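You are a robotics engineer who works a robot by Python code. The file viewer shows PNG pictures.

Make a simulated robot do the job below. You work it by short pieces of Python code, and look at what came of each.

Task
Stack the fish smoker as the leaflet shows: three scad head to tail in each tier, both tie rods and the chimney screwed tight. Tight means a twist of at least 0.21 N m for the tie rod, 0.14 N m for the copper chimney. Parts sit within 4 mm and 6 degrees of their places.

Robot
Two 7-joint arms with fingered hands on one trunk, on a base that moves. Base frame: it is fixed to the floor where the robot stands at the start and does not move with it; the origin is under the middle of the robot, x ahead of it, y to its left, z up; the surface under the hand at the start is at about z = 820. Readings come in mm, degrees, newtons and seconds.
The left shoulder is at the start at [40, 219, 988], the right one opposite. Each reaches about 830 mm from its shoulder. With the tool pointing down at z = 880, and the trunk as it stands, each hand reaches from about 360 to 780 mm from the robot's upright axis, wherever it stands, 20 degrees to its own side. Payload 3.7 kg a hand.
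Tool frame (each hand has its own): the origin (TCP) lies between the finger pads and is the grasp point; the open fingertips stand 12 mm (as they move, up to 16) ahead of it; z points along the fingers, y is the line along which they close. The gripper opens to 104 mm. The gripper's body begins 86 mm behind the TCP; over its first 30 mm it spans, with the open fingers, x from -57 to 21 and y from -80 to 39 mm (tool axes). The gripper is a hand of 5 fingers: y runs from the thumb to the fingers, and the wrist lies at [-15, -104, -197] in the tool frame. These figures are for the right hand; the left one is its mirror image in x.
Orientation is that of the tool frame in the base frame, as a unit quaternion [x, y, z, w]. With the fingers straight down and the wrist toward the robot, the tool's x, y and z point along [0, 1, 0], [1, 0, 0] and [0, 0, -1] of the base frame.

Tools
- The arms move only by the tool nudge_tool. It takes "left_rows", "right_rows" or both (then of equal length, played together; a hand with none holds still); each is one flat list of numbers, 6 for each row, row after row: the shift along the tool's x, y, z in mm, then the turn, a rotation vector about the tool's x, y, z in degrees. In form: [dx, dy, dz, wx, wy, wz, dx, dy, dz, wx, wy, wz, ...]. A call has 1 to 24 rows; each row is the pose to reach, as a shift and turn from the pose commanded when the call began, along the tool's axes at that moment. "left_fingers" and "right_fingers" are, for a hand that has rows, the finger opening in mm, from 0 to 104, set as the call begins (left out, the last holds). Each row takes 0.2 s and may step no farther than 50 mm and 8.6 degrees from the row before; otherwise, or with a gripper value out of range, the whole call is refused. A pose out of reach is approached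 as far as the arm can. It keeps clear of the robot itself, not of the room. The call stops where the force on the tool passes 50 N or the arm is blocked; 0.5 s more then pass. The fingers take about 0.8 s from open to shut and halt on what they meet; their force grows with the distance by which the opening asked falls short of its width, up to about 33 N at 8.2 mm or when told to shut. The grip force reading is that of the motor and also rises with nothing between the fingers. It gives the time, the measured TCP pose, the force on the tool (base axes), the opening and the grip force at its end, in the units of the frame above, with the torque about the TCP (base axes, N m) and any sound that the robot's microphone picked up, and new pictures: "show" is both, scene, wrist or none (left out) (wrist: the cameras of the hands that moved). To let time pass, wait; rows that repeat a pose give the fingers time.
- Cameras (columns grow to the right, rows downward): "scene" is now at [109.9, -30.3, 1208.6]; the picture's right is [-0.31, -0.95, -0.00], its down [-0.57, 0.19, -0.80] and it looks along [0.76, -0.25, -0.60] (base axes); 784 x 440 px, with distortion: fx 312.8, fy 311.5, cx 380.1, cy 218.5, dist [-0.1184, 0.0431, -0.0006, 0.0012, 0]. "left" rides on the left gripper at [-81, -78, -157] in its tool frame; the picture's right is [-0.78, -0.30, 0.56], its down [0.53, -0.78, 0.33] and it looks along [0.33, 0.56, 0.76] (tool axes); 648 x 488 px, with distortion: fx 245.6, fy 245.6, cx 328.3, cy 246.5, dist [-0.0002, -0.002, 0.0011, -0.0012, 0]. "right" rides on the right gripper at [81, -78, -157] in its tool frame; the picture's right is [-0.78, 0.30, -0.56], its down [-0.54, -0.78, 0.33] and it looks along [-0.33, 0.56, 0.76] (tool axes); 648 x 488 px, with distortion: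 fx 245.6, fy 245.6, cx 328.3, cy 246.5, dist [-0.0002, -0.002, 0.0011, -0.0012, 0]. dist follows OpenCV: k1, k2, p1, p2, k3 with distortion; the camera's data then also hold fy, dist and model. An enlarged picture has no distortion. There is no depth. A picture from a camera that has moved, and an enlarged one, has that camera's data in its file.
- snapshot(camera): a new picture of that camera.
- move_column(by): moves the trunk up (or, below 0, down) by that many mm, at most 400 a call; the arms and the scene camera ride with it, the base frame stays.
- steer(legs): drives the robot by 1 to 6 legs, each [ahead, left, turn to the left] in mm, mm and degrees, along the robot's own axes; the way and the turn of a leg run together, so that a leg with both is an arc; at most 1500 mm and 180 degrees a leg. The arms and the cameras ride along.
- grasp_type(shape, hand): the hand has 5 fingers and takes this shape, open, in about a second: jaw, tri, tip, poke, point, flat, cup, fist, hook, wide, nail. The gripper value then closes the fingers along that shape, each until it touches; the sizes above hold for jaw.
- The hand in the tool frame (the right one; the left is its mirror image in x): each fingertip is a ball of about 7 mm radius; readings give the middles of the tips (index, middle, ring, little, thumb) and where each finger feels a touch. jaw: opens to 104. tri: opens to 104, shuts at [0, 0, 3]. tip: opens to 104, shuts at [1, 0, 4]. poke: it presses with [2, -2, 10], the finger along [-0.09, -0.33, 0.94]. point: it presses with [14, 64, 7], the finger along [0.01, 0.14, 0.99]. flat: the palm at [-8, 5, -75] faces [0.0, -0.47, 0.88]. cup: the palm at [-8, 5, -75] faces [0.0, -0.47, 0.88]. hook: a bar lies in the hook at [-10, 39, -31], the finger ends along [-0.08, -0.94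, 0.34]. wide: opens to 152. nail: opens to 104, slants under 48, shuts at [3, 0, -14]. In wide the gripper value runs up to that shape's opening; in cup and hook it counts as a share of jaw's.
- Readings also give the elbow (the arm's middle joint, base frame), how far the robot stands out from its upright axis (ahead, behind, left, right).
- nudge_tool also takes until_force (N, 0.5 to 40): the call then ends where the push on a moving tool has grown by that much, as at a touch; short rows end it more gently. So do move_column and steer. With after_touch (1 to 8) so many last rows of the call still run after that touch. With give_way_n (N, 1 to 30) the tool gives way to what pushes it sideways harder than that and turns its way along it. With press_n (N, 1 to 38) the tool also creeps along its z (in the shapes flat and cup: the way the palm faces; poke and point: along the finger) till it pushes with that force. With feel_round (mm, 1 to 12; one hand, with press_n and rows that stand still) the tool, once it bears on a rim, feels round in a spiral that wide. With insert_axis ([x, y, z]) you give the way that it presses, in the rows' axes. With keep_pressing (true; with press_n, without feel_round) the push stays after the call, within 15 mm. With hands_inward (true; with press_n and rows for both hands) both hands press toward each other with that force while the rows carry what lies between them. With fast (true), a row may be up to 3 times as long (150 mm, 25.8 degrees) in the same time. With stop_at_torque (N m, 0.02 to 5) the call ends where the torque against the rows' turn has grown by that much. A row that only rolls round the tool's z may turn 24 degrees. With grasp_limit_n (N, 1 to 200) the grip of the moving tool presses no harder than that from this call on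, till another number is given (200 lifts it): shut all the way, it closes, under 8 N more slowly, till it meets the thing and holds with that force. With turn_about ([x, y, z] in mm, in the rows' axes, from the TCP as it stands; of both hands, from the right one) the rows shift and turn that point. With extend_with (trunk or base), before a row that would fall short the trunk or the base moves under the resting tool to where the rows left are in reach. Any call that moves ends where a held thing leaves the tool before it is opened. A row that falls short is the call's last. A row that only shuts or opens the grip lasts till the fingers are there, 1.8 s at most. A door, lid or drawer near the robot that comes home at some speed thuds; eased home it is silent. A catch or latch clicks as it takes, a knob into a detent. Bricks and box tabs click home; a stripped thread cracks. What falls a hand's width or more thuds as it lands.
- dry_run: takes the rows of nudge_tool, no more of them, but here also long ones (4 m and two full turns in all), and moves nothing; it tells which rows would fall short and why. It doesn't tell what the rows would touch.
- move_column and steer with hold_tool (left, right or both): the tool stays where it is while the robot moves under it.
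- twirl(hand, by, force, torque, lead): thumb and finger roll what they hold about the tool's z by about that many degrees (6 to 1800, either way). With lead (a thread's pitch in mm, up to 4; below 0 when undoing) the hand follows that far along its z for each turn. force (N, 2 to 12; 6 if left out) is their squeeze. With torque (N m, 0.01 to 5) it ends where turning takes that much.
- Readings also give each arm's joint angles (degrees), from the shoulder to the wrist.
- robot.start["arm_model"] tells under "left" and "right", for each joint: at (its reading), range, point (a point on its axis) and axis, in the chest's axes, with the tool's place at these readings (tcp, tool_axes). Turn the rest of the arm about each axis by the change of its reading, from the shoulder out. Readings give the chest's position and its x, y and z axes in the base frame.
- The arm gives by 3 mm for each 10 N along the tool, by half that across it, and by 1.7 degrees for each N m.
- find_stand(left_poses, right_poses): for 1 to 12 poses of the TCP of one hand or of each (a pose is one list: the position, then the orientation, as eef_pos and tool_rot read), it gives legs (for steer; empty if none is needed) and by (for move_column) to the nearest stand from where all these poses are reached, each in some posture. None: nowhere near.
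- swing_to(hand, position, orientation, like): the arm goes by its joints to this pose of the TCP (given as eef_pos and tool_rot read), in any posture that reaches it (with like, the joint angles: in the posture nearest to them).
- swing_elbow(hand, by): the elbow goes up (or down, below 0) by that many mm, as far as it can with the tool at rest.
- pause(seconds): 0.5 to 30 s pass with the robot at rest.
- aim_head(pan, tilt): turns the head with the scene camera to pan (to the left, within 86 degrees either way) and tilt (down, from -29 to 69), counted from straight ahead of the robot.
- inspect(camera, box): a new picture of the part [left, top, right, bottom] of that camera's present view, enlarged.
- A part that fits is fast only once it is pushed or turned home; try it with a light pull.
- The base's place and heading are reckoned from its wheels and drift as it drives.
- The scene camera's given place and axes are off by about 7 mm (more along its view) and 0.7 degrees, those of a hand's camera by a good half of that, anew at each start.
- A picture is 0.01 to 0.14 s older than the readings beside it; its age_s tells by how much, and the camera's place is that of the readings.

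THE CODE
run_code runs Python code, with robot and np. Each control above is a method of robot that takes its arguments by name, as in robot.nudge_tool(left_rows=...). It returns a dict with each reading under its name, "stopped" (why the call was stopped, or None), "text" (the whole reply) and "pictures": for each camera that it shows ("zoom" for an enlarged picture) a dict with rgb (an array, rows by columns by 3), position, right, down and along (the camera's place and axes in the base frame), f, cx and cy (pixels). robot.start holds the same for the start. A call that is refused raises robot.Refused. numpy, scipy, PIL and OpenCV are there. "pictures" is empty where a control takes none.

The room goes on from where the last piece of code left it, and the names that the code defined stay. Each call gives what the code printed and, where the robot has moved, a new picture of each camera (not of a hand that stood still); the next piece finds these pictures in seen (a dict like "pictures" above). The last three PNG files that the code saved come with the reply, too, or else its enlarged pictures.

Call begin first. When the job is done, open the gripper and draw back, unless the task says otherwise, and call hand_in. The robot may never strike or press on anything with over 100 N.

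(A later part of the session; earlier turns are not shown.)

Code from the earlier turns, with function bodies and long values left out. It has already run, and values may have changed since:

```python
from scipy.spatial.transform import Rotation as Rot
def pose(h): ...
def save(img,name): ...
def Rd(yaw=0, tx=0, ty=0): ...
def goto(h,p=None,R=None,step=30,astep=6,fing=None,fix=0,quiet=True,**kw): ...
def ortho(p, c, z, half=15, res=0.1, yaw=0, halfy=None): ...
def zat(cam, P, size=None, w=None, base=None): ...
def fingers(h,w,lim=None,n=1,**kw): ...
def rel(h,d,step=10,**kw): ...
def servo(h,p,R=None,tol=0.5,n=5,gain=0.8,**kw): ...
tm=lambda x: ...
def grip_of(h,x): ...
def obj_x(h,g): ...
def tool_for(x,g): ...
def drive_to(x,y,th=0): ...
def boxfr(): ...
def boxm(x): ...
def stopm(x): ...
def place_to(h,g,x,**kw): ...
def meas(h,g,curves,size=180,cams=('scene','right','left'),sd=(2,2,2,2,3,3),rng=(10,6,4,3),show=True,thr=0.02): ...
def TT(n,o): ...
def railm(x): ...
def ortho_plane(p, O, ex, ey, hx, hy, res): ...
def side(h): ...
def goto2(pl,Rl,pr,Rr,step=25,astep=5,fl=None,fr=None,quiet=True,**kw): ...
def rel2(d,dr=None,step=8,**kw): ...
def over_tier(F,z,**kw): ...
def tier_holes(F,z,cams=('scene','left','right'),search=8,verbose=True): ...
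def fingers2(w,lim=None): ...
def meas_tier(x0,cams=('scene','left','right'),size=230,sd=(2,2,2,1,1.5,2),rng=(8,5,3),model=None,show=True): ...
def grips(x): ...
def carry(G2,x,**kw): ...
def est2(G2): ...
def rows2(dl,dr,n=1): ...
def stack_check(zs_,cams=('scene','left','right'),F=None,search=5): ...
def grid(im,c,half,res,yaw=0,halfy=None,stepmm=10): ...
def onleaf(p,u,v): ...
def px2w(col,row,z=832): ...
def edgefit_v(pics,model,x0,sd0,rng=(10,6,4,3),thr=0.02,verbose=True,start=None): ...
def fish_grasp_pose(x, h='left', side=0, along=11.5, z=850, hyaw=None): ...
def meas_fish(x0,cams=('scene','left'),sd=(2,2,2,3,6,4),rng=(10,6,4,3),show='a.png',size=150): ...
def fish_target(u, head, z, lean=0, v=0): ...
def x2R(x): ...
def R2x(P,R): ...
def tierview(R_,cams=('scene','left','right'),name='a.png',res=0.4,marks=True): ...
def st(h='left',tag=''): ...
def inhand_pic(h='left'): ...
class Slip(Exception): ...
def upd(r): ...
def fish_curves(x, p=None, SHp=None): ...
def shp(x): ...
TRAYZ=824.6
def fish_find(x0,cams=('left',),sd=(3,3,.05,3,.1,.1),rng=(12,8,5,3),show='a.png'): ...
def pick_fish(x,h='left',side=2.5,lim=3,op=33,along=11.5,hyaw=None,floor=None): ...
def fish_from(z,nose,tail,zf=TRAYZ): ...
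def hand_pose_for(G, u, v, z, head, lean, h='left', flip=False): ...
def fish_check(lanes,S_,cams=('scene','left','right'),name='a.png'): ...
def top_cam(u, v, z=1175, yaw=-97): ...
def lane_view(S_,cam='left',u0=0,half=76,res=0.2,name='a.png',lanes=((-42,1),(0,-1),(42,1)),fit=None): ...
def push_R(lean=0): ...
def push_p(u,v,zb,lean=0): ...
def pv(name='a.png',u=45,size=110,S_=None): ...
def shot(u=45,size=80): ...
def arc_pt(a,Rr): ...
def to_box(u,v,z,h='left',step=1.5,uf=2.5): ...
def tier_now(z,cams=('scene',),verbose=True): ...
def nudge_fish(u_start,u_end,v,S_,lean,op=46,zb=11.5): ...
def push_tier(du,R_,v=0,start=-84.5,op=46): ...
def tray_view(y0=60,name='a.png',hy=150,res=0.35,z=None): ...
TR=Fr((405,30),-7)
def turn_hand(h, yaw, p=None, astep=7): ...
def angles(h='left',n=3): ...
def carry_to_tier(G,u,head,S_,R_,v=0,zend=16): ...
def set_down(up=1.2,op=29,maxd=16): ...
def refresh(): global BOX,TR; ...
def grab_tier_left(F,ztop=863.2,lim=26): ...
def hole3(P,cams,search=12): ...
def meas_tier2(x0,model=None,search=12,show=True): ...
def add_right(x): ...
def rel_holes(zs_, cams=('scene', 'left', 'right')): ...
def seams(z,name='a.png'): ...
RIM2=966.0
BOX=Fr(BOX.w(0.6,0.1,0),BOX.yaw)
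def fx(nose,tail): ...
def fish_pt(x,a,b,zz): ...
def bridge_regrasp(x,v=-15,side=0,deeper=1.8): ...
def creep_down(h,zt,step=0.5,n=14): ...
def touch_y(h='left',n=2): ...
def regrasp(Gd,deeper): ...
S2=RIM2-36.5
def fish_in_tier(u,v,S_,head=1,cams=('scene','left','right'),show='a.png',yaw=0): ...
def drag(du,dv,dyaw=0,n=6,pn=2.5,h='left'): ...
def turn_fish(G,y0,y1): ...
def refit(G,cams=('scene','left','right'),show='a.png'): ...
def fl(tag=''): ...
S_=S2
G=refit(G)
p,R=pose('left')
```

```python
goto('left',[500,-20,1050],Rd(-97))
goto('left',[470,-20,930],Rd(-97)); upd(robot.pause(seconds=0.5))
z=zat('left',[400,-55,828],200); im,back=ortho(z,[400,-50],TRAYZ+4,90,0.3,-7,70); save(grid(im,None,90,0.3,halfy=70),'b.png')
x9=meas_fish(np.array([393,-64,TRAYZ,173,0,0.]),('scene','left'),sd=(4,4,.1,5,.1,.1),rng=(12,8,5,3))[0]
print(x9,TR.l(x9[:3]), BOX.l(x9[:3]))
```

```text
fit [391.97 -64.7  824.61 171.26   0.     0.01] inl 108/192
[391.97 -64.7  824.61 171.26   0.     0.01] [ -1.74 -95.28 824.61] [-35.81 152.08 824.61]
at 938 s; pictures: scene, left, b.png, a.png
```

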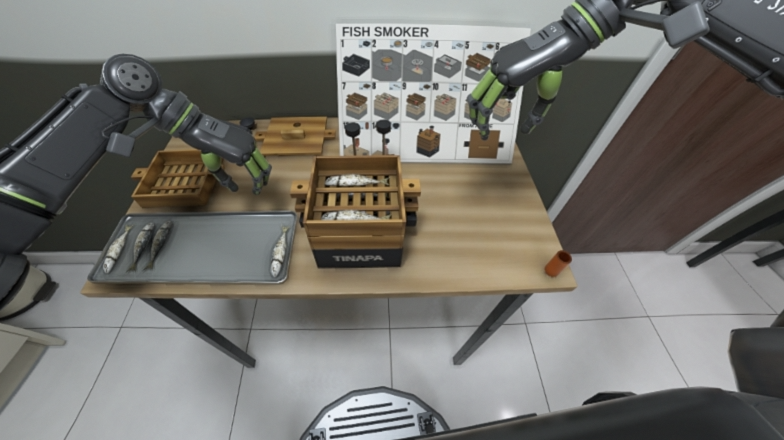

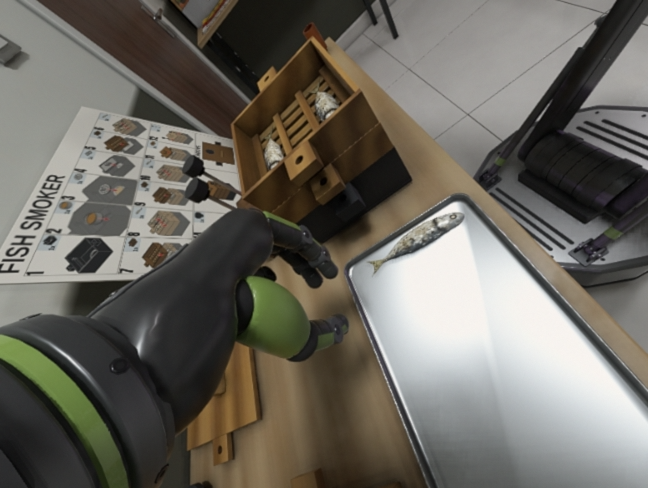

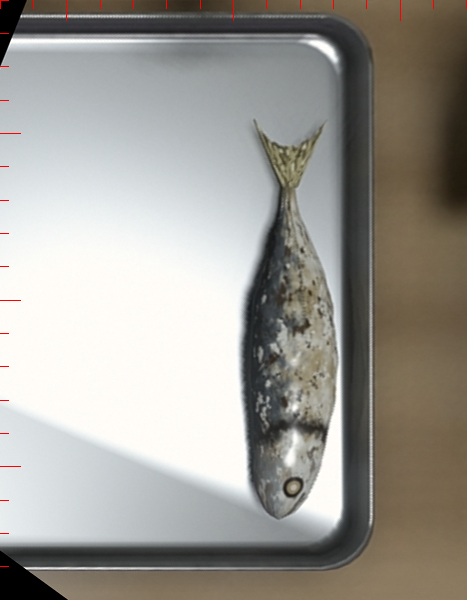

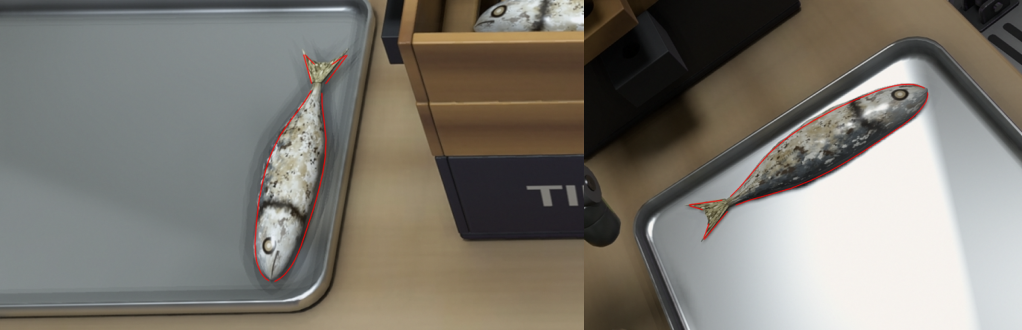

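```python
upd(robot.grasp_type(shape='tip',hand='left'))
def tray_R(lean): return Rot.from_euler('z',TR.yaw,degrees=True)*Rot.from_euler('x',-lean,degrees=True)*Rd(0)
R=tray_R(10)
def tp(u,v,zb,R): return TR.w(u,v,zb)-R.apply([0,0,3])
goto('left',tp(-12,-60,TRAYZ+90,R),R,fing=36)
goto('left',tp(-12,-106,TRAYZ+34,R),R,step=12,until_force=3)
servo('left',tp(-12,-109.5,TRAYZ+26,R),R,tol=0.8,n=4,until_force=2.5); st()
z=zat('scene',TR.w(-12,-105,TRAYZ+40),160); save(z['rgb'],'a.png')
```

```text
left servo n=3 err [-0.59 -0.97 -0.15] ang 0.29
 t=948.5 p [379.5, -78.0, 853.4] w 36.5 gf 0.1 F [0.6, 0.3, 0.3] tips [[-0.9, 24.6, 3.3], [8.2, -3.4, -47.0], [0.1, -26.1, 2.7]] touch None
at 949 s; pictures: scene, left, a.png
```

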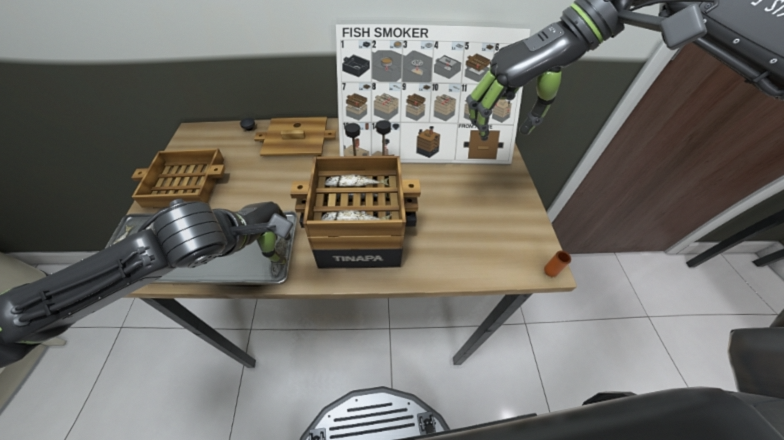

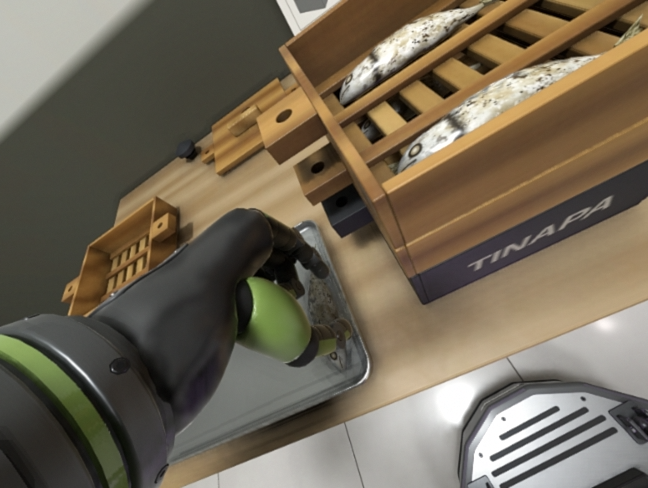

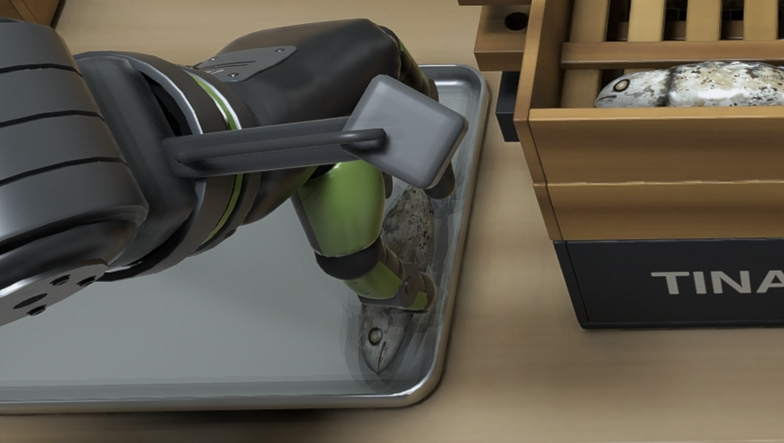

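```python
def ball(): 
    p,R=pose('left'); return TR.l(p+R.apply([0,0,3]))-[0,0,TRAYZ]
r=rel('left',[0,0,-15],step=1.5,until_force=2); st(); print(ball())
rel('left',TR.R.apply([0,6,0.5]),step=1.5,until_force=2.5); st(); print(ball())
b=ball()
r=rel('left',[0,0,10.5-b[2]],step=1.5,until_force=2); st(); print(ball())
x9=meas_fish(x9+[0,3,0,0,0,0],('scene','left'),sd=(3,4,.1,5,.1,.1),rng=(12,8,5,3))[0]; print(TR.l(x9[:3]),x9[3])
```

```text
STOP stopped in row 9 (left hand): the force on the tool changed by as much as was asked; the commanded pose now lies on the row's line, as far along as the tool got
 t=950.9 p [379.3, -75.9, 843.6] w 35.7 gf 0.1 F [0.6, 0.5, 0.6] tips [[-0.5, 25.4, 4.3], [8.2, -3.4, -47.0], [0.1, -26.1, 2.7]] touch None stopped in row 9 (left hand): the force on the tool changed by as much as was asked; the commanded pose now lies on the row's line, as far along as the tool got
[ -12.93 -108.47   16.04]
 t=952.7 p [381.0, -71.1, 844.2] w 35.8 gf 0.0 F [-0.4, -0.1, 0.2] tips [[-0.5, 25.4, 4.3], [8.2, -3.4, -47.0], [0.1, -26.1, 2.7]] touch None 
[ -11.84 -103.5    16.64]
STOP stopped in row 5 (left hand): the force on the tool changed by as much as was asked; the commanded pose now lies on the row's line, as far along as the tool got
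 t=954.1 p [380.1, -72.2, 841.9] w 35.8 gf 0.1 F [0.4, 0.8, -0.5] tips [[-0.5, 25.4, 4.3], [8.2, -3.4, -47.0], [0.1, -26.1, 2.7]] touch None stopped in row 5 (left hand): the force on the tool changed by as much as was asked; the commanded pose now lies on the row's line, as far along as the tool got
[ -12.6  -104.7    14.34]
fit [393.17 -62.85 824.61 169.7    0.     0.  ] inl 81/192
[ -0.78 -93.29 824.61] 169.70031036528636
at 954 s; pictures: scene, left, a.png
```

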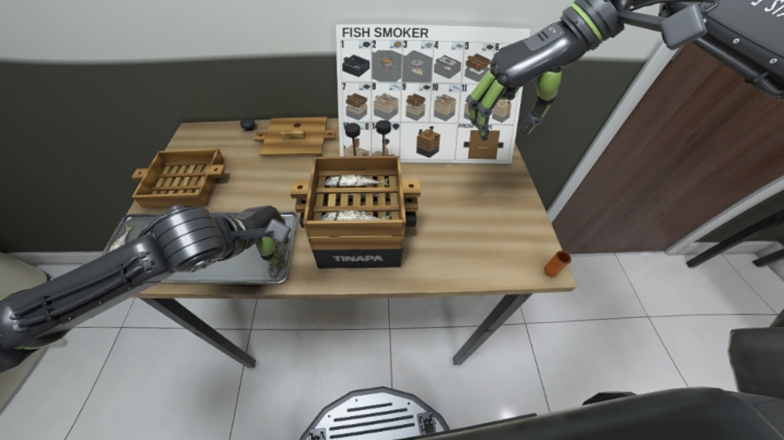

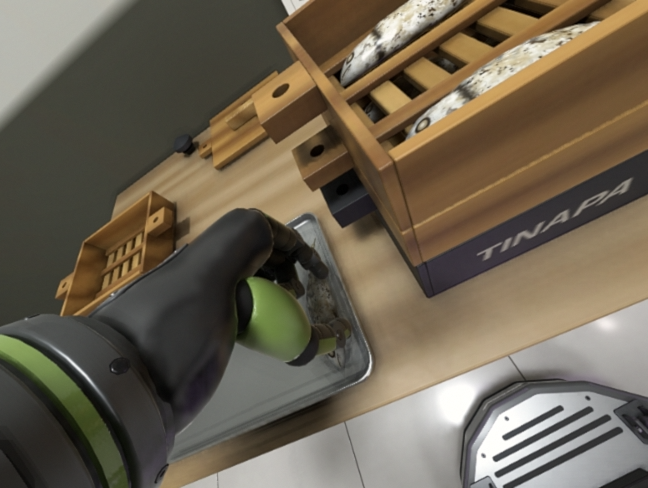

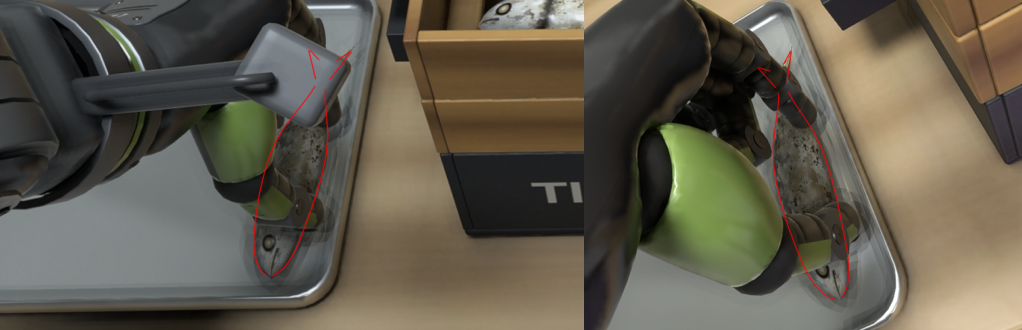

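```python
rel('left',TR.R.apply([0,6,0]),step=1.5,until_force=2.5); st(); print(ball())
b=ball(); r=rel('left',[0,0,11-b[2]],step=1.2,until_force=2.2); st(); print(ball())
rel('left',TR.R.apply([0,26,0]),step=2.5,until_force=3); st(); print(ball())
rel('left',TR.R.apply([0,-2,8]),step=3); rel('left',[0,0,50],step=15)
b=ball()
goto('left',[470,0,930],Rd(-97)); upd(robot.grasp_type(shape='tri',hand='left'))
x9=meas_fish(np.array([*TR.w(-1,b[1]+15,TRAYZ),171,0,0.]),('scene','left'),sd=(3,5,.1,5,.1,.1),rng=(14,10,6,3))[0]; print(TR.l(x9[:3]),x9[3])
```

```text
t=955.9 p [381.0, -66.2, 843.0] w 35.8 gf 0.0 F [0.1, -0.5, 1.5] tips [[-0.5, 25.4, 4.3], [8.2, -3.4, -47.0], [0.1, -26.1, 2.7]] touch [[4.8, 26.6, 10.6], None, None] 
[-12.44 -98.64  15.44]
STOP stopped in row 6 (left hand): the force on the tool changed by as much as was asked; the commanded pose now lies on the row's line, as far along as the tool got
 t=957.5 p [381.8, -65.8, 843.7] w 35.3 gf 0.1 F [-0.8, -0.2, 0.1] tips [[-0.5, 25.4, 4.3], [8.2, -3.4, -47.0], [0.1, -26.1, 2.7]] touch [[4.9, 26.2, 11.2], None, None] stopped in row 6 (left hand): the force on the tool changed by as much as was asked; the commanded pose now lies on the row's line, as far along as the tool got
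[-11.7  -98.14  16.14]
 t=960.5 p [385.4, -39.3, 841.4] w 35.3 gf 0.0 F [-0.6, 0.0, -0.3] tips [[-0.5, 25.4, 4.3], [8.2, -3.4, -47.0], [0.1, -26.1, 2.7]] touch None 
[-11.41 -71.39  13.84]
left at [383.1 -40.4 900.5] err [-0.5  2.4  2.4] ang 0.00 q [51.9, 56.6, -58.7, 129.7, 46.0, -74.2, 63.0] F [0.2, -0.7, -0.4]
fit [395.87 -29.13 824.61 169.55   0.    -0.  ] inl 109/192
[ -2.27 -59.49 824.61] 169.54739129666564
at 970 s; pictures: scene, left, a.png
```

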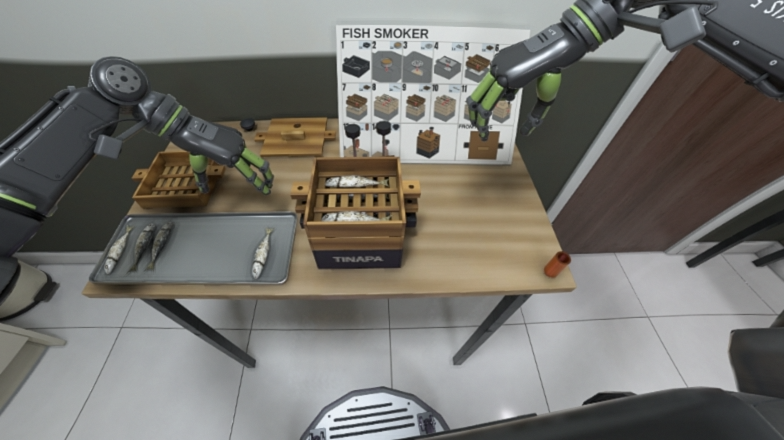

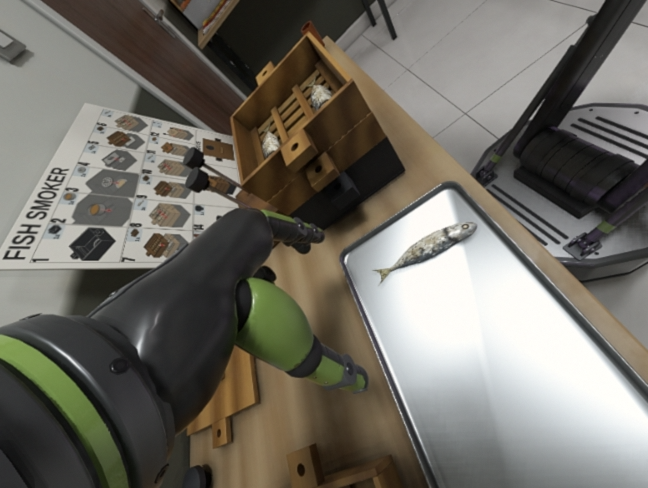

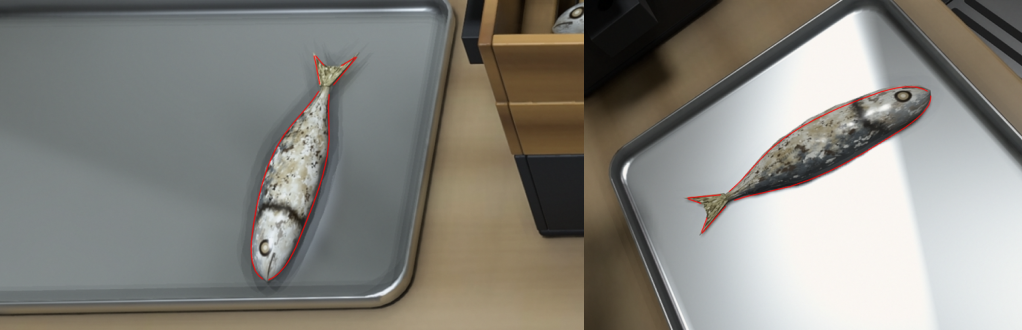

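```python
fingers('left',33)
goto('left',[390,-25,890],Rd(-100),step=15)
G,a=bridge_regrasp(x9,v=0,side=0,deeper=2.2)
```

```text
left w 32.2 gf 0.0 F [0.5, 0.5, 0.1] p [472.6, -0.8, 929.6] tips [[-9.2, 24.9, 3.4], [8.3, 23.7, 4.1], [25.1, -6.6, -54.3], [36.7, -7.4, -62.0], [-0.3, -23.2, 2.3]] [] None
left servo n=2 err [-0.36  0.44  0.29] ang 0.28
STOP stopped in row 10 (left hand): the force on the tool changed by as much as was asked; the commanded pose now lies on the row's line, as far along as the tool got
down t=981.3 p [383.6, -26.6, 834.7] w 32.5 gf 0.1 F [-0.4, 0.1, -0.4] tips [[-9.2, 24.9, 3.4], [8.3, 23.7, 4.1], [-0.3, -23.2, 2.3]] touch [[-13.1, 23.0, 11.7], None, None] stopped in row 10 (left hand): the force on the tool changed by as much as was asked; the commanded pose now lies on the row's line, as far along as the tool got
press t=982.4 p [383.6, -27.1, 834.4] w 33.0 gf 0.0 F [0.02, 0.05, 2.31] tips [[-9.1, 23.8, 3.8], [9.0, 23.0, 3.5], [-0.3, -23.2, 2.3]] touch [[-11.1, 24.3, 11.9], None, None] 
closed t=983.7 p [383.6, -27.1, 834.4] w 20.9 gf 3.1 F [0.02, -0.49, 3.12] tips [[-8.3, 16.7, 4.1], [7.0, 16.5, 2.9], [0.3, -19.8, 3.3]] touch [[-8.1, 13.5, 8.2], [7.7, 10.8, 3.9], [-0.3, -15.7, 7.1]] 
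fit [415.48  29.19 834.7  173.28   0.18  -1.03] inl 47/192
 t=990.0 p [366.2, 32.1, 849.7] w 19.1 gf 2.9 F [1.0, 0.3, -0.3] tips [[-8.3, 16.7, 4.1], [7.8, 16.2, 4.8], [0.3, -19.8, 3.3]] touch [[-9.3, 9.7, 6.1], [7.9, 10.3, 5.0], [0.6, -13.0, 4.5]] 
STOP stopped in row 9 (left hand): the force on the tool changed by as much as was asked; the commanded pose now lies on the row's line, as far along as the tool got
down t=992.2 p [366.7, 34.1, 841.9] w 19.1 gf 3.5 F [-0.3, 0.3, 1.1] tips [[-8.3, 16.7, 4.1], [7.8, 16.2, 4.8], [0.3, -19.8, 3.3]] touch [[-8.9, 10.7, 6.0], [7.8, 10.2, 4.4], [1.0, -13.7, 4.3]] stopped in row 9 (left hand): the force on the tool changed by as much as was asked; the commanded pose now lies on the row's line, as far along as the tool got
fish z at touch 4.38319060235267
left servo n=5 err [ 0.  -0.8 -0.5] ang 0.00
closed t=998.4 p [366.9, 33.2, 839.6] w 19.2 gf 4.3 F [-0.05, -0.02, 0.43] tips [[-9.2, 17.5, 4.3], [8.4, 16.9, 4.3], [0.4, -18.2, 4.0]] touch [[-8.7, 10.5, 4.4], [7.6, 10.8, 3.7], [0.0, -13.2, 4.9]] 
contact below ball centre [ 0.77 -0.43  0.9 ]
fit [377.3   34.04 838.53 172.23   0.33  -4.57] inl 60/192
grip [11.01 -1.24  9.2 ]
at 1001 s; pictures: scene, left, a.png
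```

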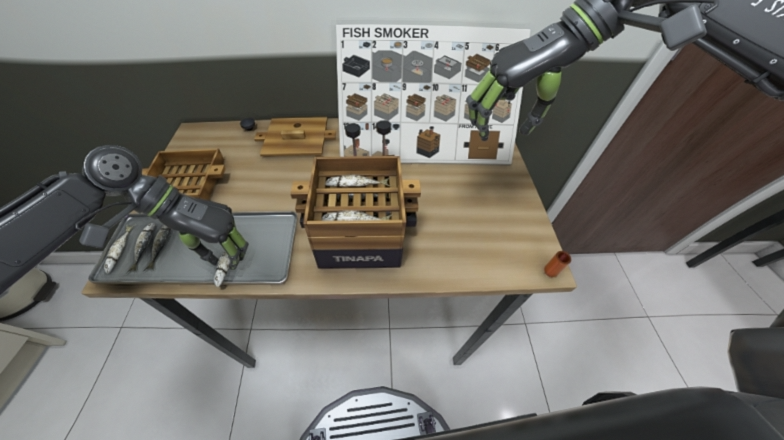

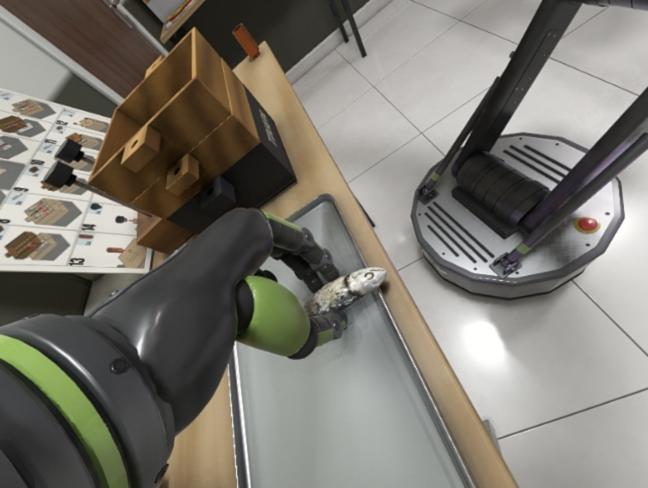

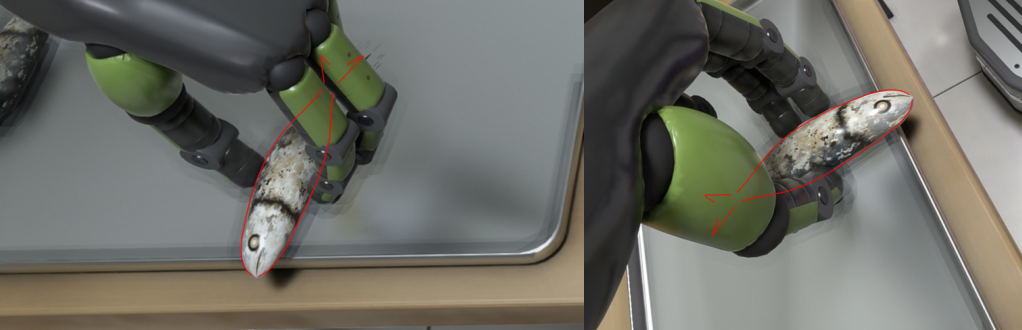

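```python
G,a=regrasp(G,0.9)
assert -1.6<np.nanmean(a)<0.4
G,a=turn_fish(G,173,263)
```

```text
STOP stopped in row 10 (left hand): the force on the tool changed by as much as was asked; the commanded pose now lies on the row's line, as far along as the tool got
down t=1003.0 p [367.7, 36.0, 840.5] w 18.1 gf 4.3 F [0.6, 0.6, 1.5] tips [[-9.2, 17.5, 4.3], [8.4, 16.9, 4.3], [0.9, -19.0, 2.8]] touch [[-8.4, 10.9, 4.8], [9.0, 10.5, 3.8], [1.1, -13.6, 4.1]] stopped in row 10 (left hand): the force on the tool changed by as much as was asked; the commanded pose now lies on the row's line, as far along as the tool got
creep 2 z err 0.30
closed t=1007.0 p [366.7, 34.8, 840.1] w 17.0 gf 4.0 F [-0.12, -0.11, 0.21] tips [[-9.0, 16.6, 3.5], [7.7, 16.2, 3.7], [-0.3, -17.7, 3.4]] touch [[-8.0, 11.2, 3.9], [7.8, 10.5, 3.7], [0.2, -13.2, 4.1]] 
contact below ball centre [0.9  0.13 1.87]
fit [378.79  33.98 839.76 170.15   0.13  -4.16] inl 67/192
grip [11.36 -0.81 10.13]
Traceback (most recent call last):
  File "code144", line 3, in <module>
    assert -1.6<np.nanmean(a)<0.4
           ^^^^^^^^^^^^^^^^^^^^^^
AssertionError
at 1010 s; pictures: scene, a.png
```

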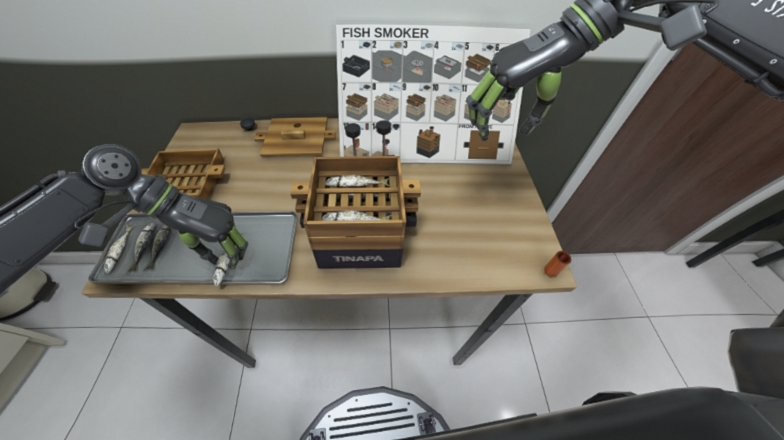

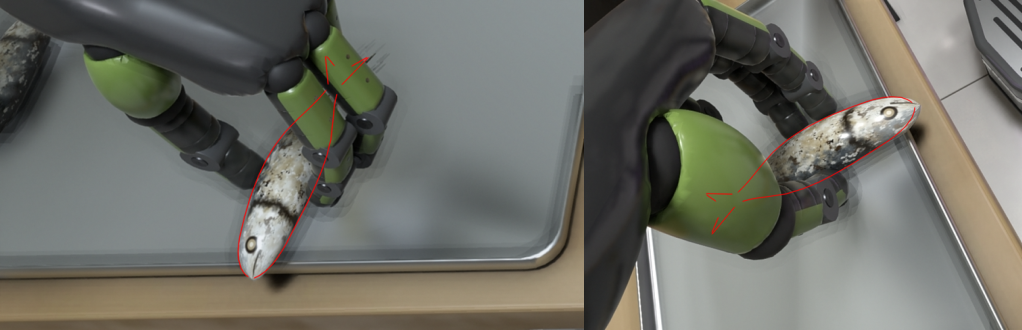

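```python
G,a=regrasp(G,2.2)
```

```text
STOP stopped in row 10 (left hand): the force on the tool changed by as much as was asked; the commanded pose now lies on the row's line, as far along as the tool got
down t=1012.5 p [367.4, 33.7, 840.7] w 18.5 gf 4.0 F [-0.6, 0.6, 0.5] tips [[-8.3, 17.3, 3.6], [7.7, 16.2, 3.7], [-0.3, -17.7, 3.4]] touch [[-9.0, 10.3, 4.4], [8.2, 11.4, 3.4], [0.7, -13.2, 5.7]] stopped in row 10 (left hand): the force on the tool changed by as much as was asked; the commanded pose now lies on the row's line, as far along as the tool got
creep 4 z err -0.30
closed t=1017.8 p [367.5, 35.5, 838.0] w 18.0 gf 4.3 F [-0.14, -0.2, 0.19] tips [[-8.9, 16.7, 3.3], [7.6, 16.0, 4.8], [-0.1, -19.0, 3.1]] touch [[-9.0, 10.3, 2.6], [8.1, 10.9, 3.5], [0.4, -12.6, 2.9]] 
contact below ball centre [-0.27  0.17 -0.37]
fit [377.49  33.61 841.45 170.19   0.12  -4.86] inl 67/192
grip [11.67 -0.13  6.29]
at 1021 s; pictures: scene, a.png
```

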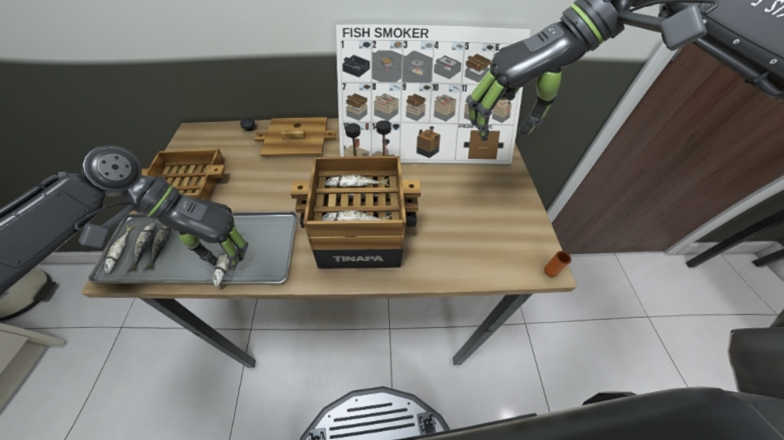

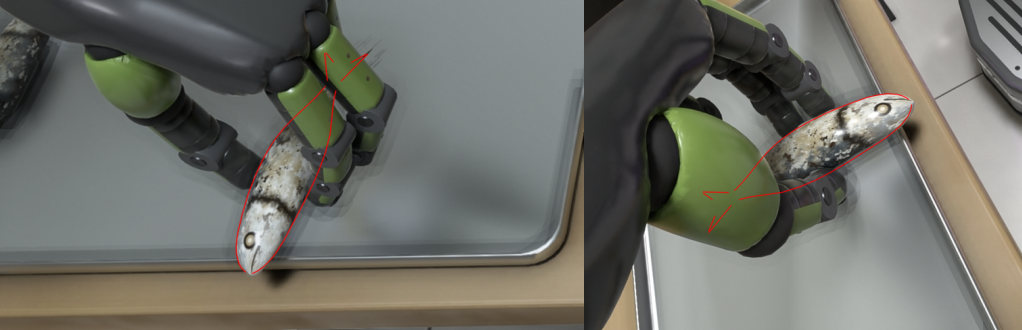

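```python
G,a=turn_fish(G,173,263)
assert np.nanmean(a)<0.8
carry_to_tier(G,0,-1,S2,RIM2,zend=22)
a=angles(); G=refit(G)
```

```text
t=1029.6 p [411.0, 2.4, 842.6] w 18.2 gf 4.1 F [-0.4, 0.1, -0.1] tips [[-8.9, 16.7, 3.3], [9.1, 15.8, 4.2], [-1.3, -19.0, 3.1]] touch [[-9.3, 10.7, 2.7], [8.5, 11.3, 3.7], [0.2, -12.1, 3.0]] 
contact below ball centre [-0.57 -0.37 -0.7 ]
fit [411.46  13.59 836.55 -99.05  -0.51  -0.56] inl 72/192
[411.46  13.59 836.55 -99.05  -0.51  -0.56] [411.91  13.92 836.   -97.01  -0.2   -0.06]
 t=1038.0 p [407.8, -231.3, 986.5] w 17.6 gf 3.7 F [-0.1, 0.5, -0.3] tips [[-8.9, 16.7, 3.3], [9.1, 15.8, 4.2], [0.1, -18.9, 2.6]] touch [[-9.0, 10.8, 2.8], [8.5, 11.3, 3.9], [0.4, -13.1, 2.7]] 
 t=1039.7 p [409.1, -231.9, 958.3] w 19.1 gf 3.8 F [0.0, -0.6, 0.1] tips [[-8.9, 16.7, 3.3], [9.1, 15.8, 4.2], [0.8, -19.0, 3.9]] touch [[-8.9, 10.0, 1.5], [8.4, 10.8, 3.8], [1.3, -12.1, 1.7]] 
contact below ball centre [-1.03 -0.77 -1.23]
fit [ 409.04 -220.16  952.37  -96.67   -0.28    0.25] inl 114/288
g0 [11.29 -1.22  5.74] G [11.81 -0.91  5.92] fish [  0.06  -0.14 952.37] [-96.67   0.     0.25]
at 1042 s; pictures: scene, left, a.png
```

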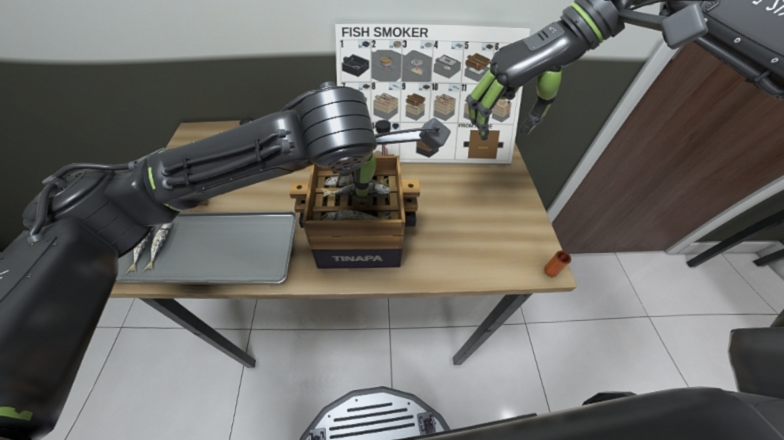

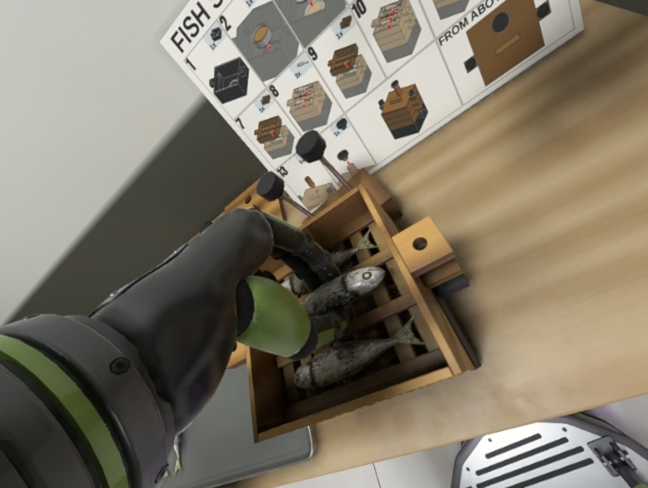

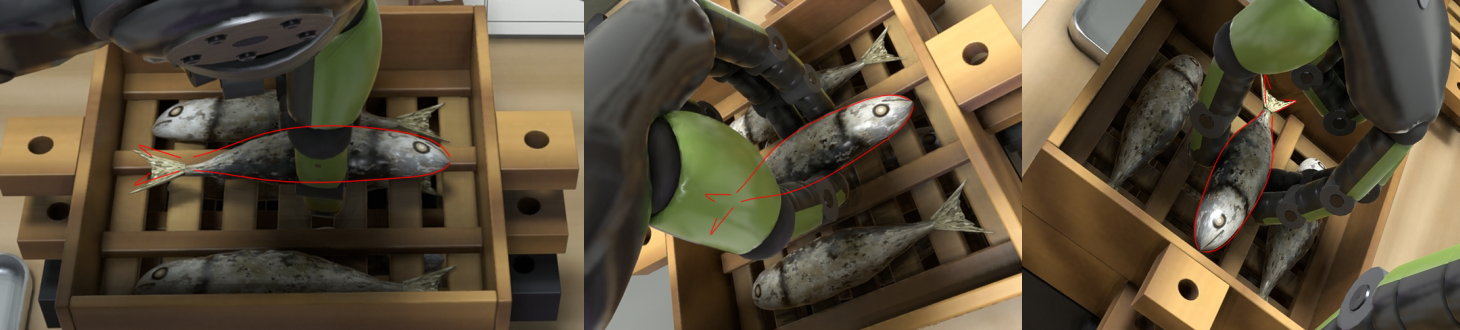

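```python
p,R=hand_pose_for(G,0,0,S2+15,-1,0); servo('left',p,R,tol=0.6,n=4,until_force=2.5); fl()
set_down(op=28); st()
rel('left',[0,0,25],step=5,until_force=3); rel('left',[0,0,50],step=15)
top_cam(-5,45,z=1205)
z,im=lane_view(S2,res=0.25,name='b.png')
```

```text
left at [ 410.5 -230.   952.2] err [2.1  1.81 1.81] ang 0.45 q [75.6, 13.8, -75.2, 109.4, 42.2, -100.5, 79.0] F [-0.1, -0.4, -0.8]
left servo n=3 err [1.64 1.87 1.78] ang 0.37
 fish [ 1.35  2.05 16.78] [-96.67   0.33   1.33]
STOP stopped in row 7 (left hand): the force on the tool changed by as much as was asked; the commanded pose now lies on the row's line, as far along as the tool got
down t=1046.2 p [409.8, -230.4, 946.3] w 19.3 gf 4.1 F [-0.6, 0.4, 0.0] tips [[-8.9, 16.7, 3.3], [9.1, 15.8, 4.2], [0.6, -18.4, 3.4]] touch [[-8.2, 11.5, 1.2], [9.2, 10.5, 3.8], [0.0, -13.6, 4.3]] stopped in row 7 (left hand): the force on the tool changed by as much as was asked; the commanded pose now lies on the row's line, as far along as the tool got
fish est [  1.21   0.93 940.4 ]
 t=1048.3 p [410.3, -231.0, 946.6] w 27.1 gf 0.1 F [0.08, -0.02, 0.0] tips [[-9.2, 21.5, 4.5], [8.9, 20.7, 3.2], [0.1, -21.8, 3.5]] touch None
at 1057 s; pictures: scene, left, b.png
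```

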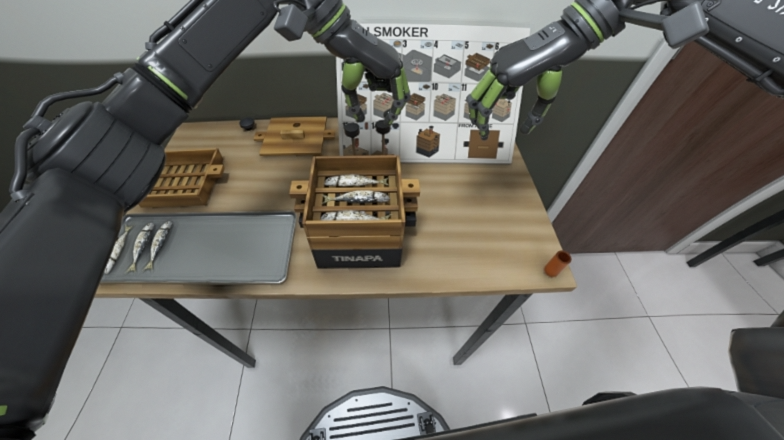

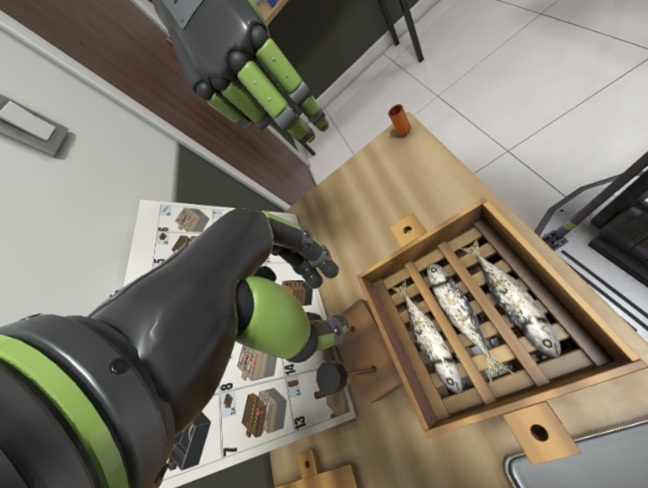

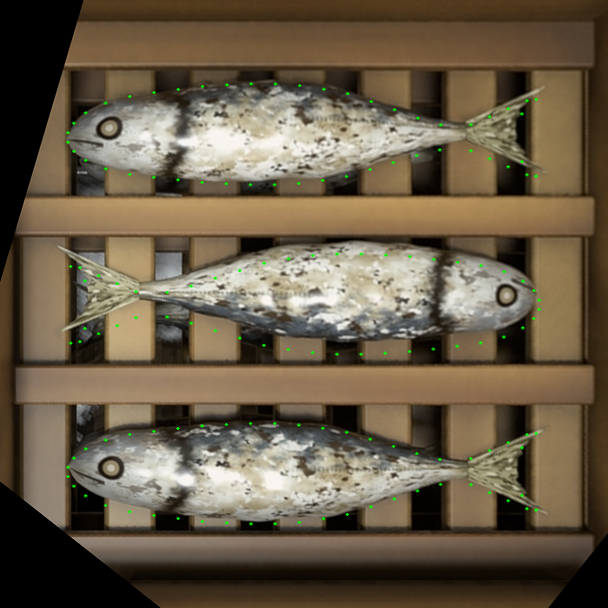

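```python
upd(robot.grasp_type(shape='tip',hand='left'))
nudge_fish(20.5,14.3,-10,S2,0,op=46,zb=12.8)
x1=fish_in_tier(0.5,1.5,S2,head=-1)
top_cam(-5,45,z=1205)
z,im=lane_view(S2,res=0.25,name='b.png')
```

```text
left servo n=2 err [ 0.27  0.04 -0.1 ] ang 0.36
 t=1064.8 p [427.4, -232.2, 946.0] w 45.7 gf 0.1 F [0.4, -0.5, -0.1] tips [[0.0, 30.0, 4.8], [8.8, -4.8, -47.0], [0.5, -31.1, 3.2]] touch None 
[ 19.75  -9.85 943.  ]
 t=1066.4 p [422.4, -231.6, 945.7] w 45.7 gf 0.2 F [-0.6, -0.4, -0.2] tips [[0.0, 30.0, 4.8], [8.8, -4.8, -47.0], [0.5, -31.1, 3.2]] touch None 
[ 14.71  -9.86 942.7 ]
fit [ 411.6  -219.08  929.54  -97.06    0.      0.08] inl 158/288
fish u 2.5 v 1.3 dz 0.0 dyaw -0.1
at 1072 s; pictures: scene, left, a.png, b.png
```

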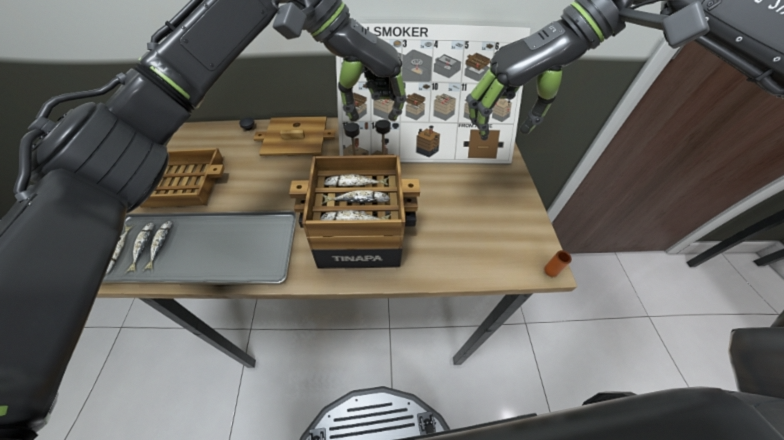

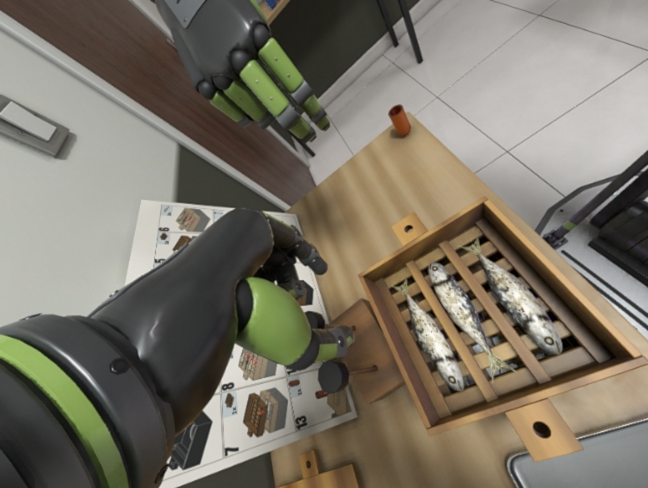

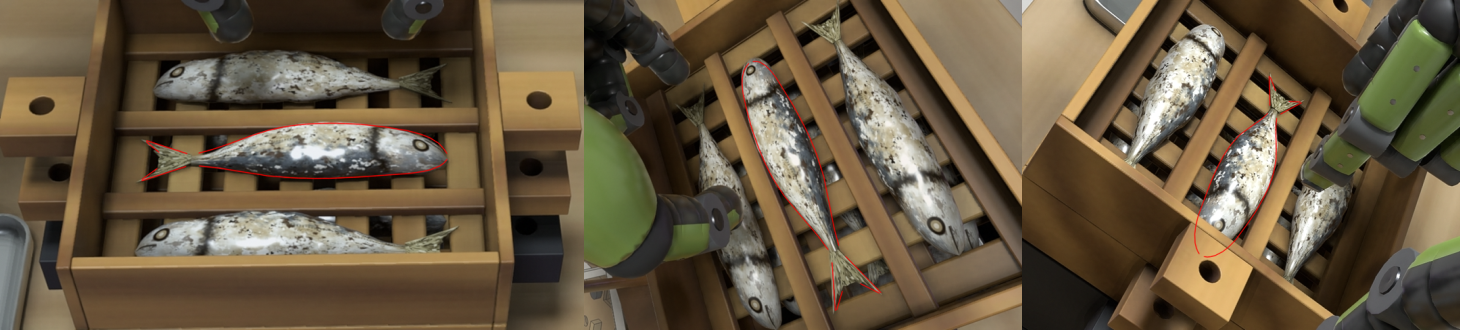

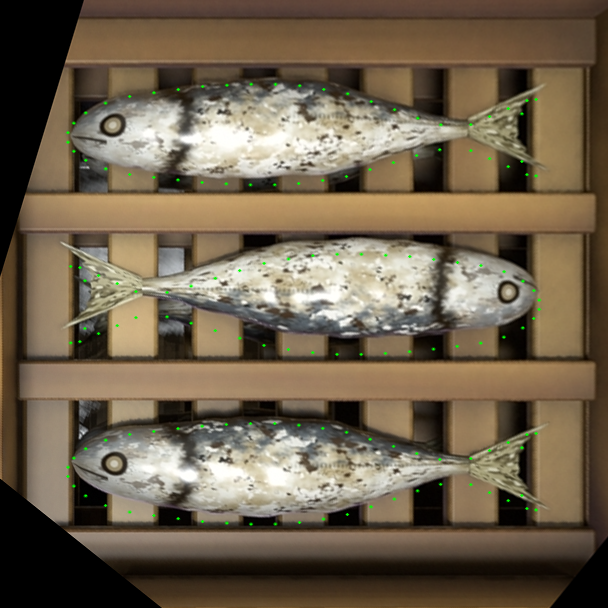

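```python
def nudge_loop(u_start,u_fish,v,S_,lean,head,x0,op=40,zb=12.5,first=None,dv=0,n=6):
    R=push_R(lean); sg=np.sign(u_start-u_fish)
    goto('left',push_p(u_start+np.tan(np.radians(lean))*45,v,S_+zb+45,lean),R,step=20,fing=op)
    servo('left',push_p(u_start+np.tan(np.radians(lean))*10,v,S_+zb+10,lean),R,tol=0.8,n=3,until_force=2.5)
    goto('left',push_p(u_start,v,S_+zb,lean),None,step=1.5,until_force=2.5)
    bl=lambda: BOX.l(pose('left')[0]+R.apply([0,0,3]))
    l=bl(); rel('left',BOX.R.apply([(first if first is not None else u_fish+sg*14.5)-l[0],0,0]),step=1.2,until_force=2.5)
    for k in range(n):
        l=BOX.l(x0[:3]); x0=fish_in_tier(l[0],l[1],S_,head,show=None,yaw=(x0[3]-BOX.yaw-90*head+180)%360-180); l=BOX.l(x0[:3]); e=(l[0]-u_fish)*sg; print('  ball',bl()-[0,0,S_])
        if e<0.7: break
        rel('left',BOX.R.apply([-sg*min(e,1.5),dv,S_+zb-bl()[2]]),step=1.0,until_force=2.5)
    rel('left',BOX.R.apply([sg*1.5,0,10]),step=3); rel('left',BOX.R.apply([np.tan(np.radians(lean))*40,0,40]),step=12)
    return x0
x1=nudge_loop(20,0,-10,S2,0,-1,x1,dv=-0.6)
x1=fish_in_tier(0.5,1,S2,head=-1)
top_cam(-5,45,z=1205)
z,im=lane_view(S2,res=0.25,name='b.png')
```

```text
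left servo n=2 err [ 1.17  0.68 -0.7 ] ang 0.52
fit [ 410.72 -219.12  929.6   -97.74   -0.01    0.12] inl 164/288
fish u 1.6 v 1.1 dz 0.1 dyaw -0.7
  ball [ 14.87 -11.15  13.7 ]
STOP stopped in row 5 (left hand): the force on the tool changed by as much as was asked; the commanded pose now lies on the row's line, as far along as the tool got
fit [ 409.07 -218.69  929.53  -98.24   -0.02    0.11] inl 163/288
fish u -0.1 v 1.3 dz 0.0 dyaw -1.2
  ball [ 12.23 -10.17  12.8 ]
fit [ 408.69 -218.86  929.6   -97.85   -0.01    0.07] inl 168/288
fish u -0.4 v 1.1 dz 0.1 dyaw -0.9
at 1087 s; pictures: scene, left, a.png, b.png
```

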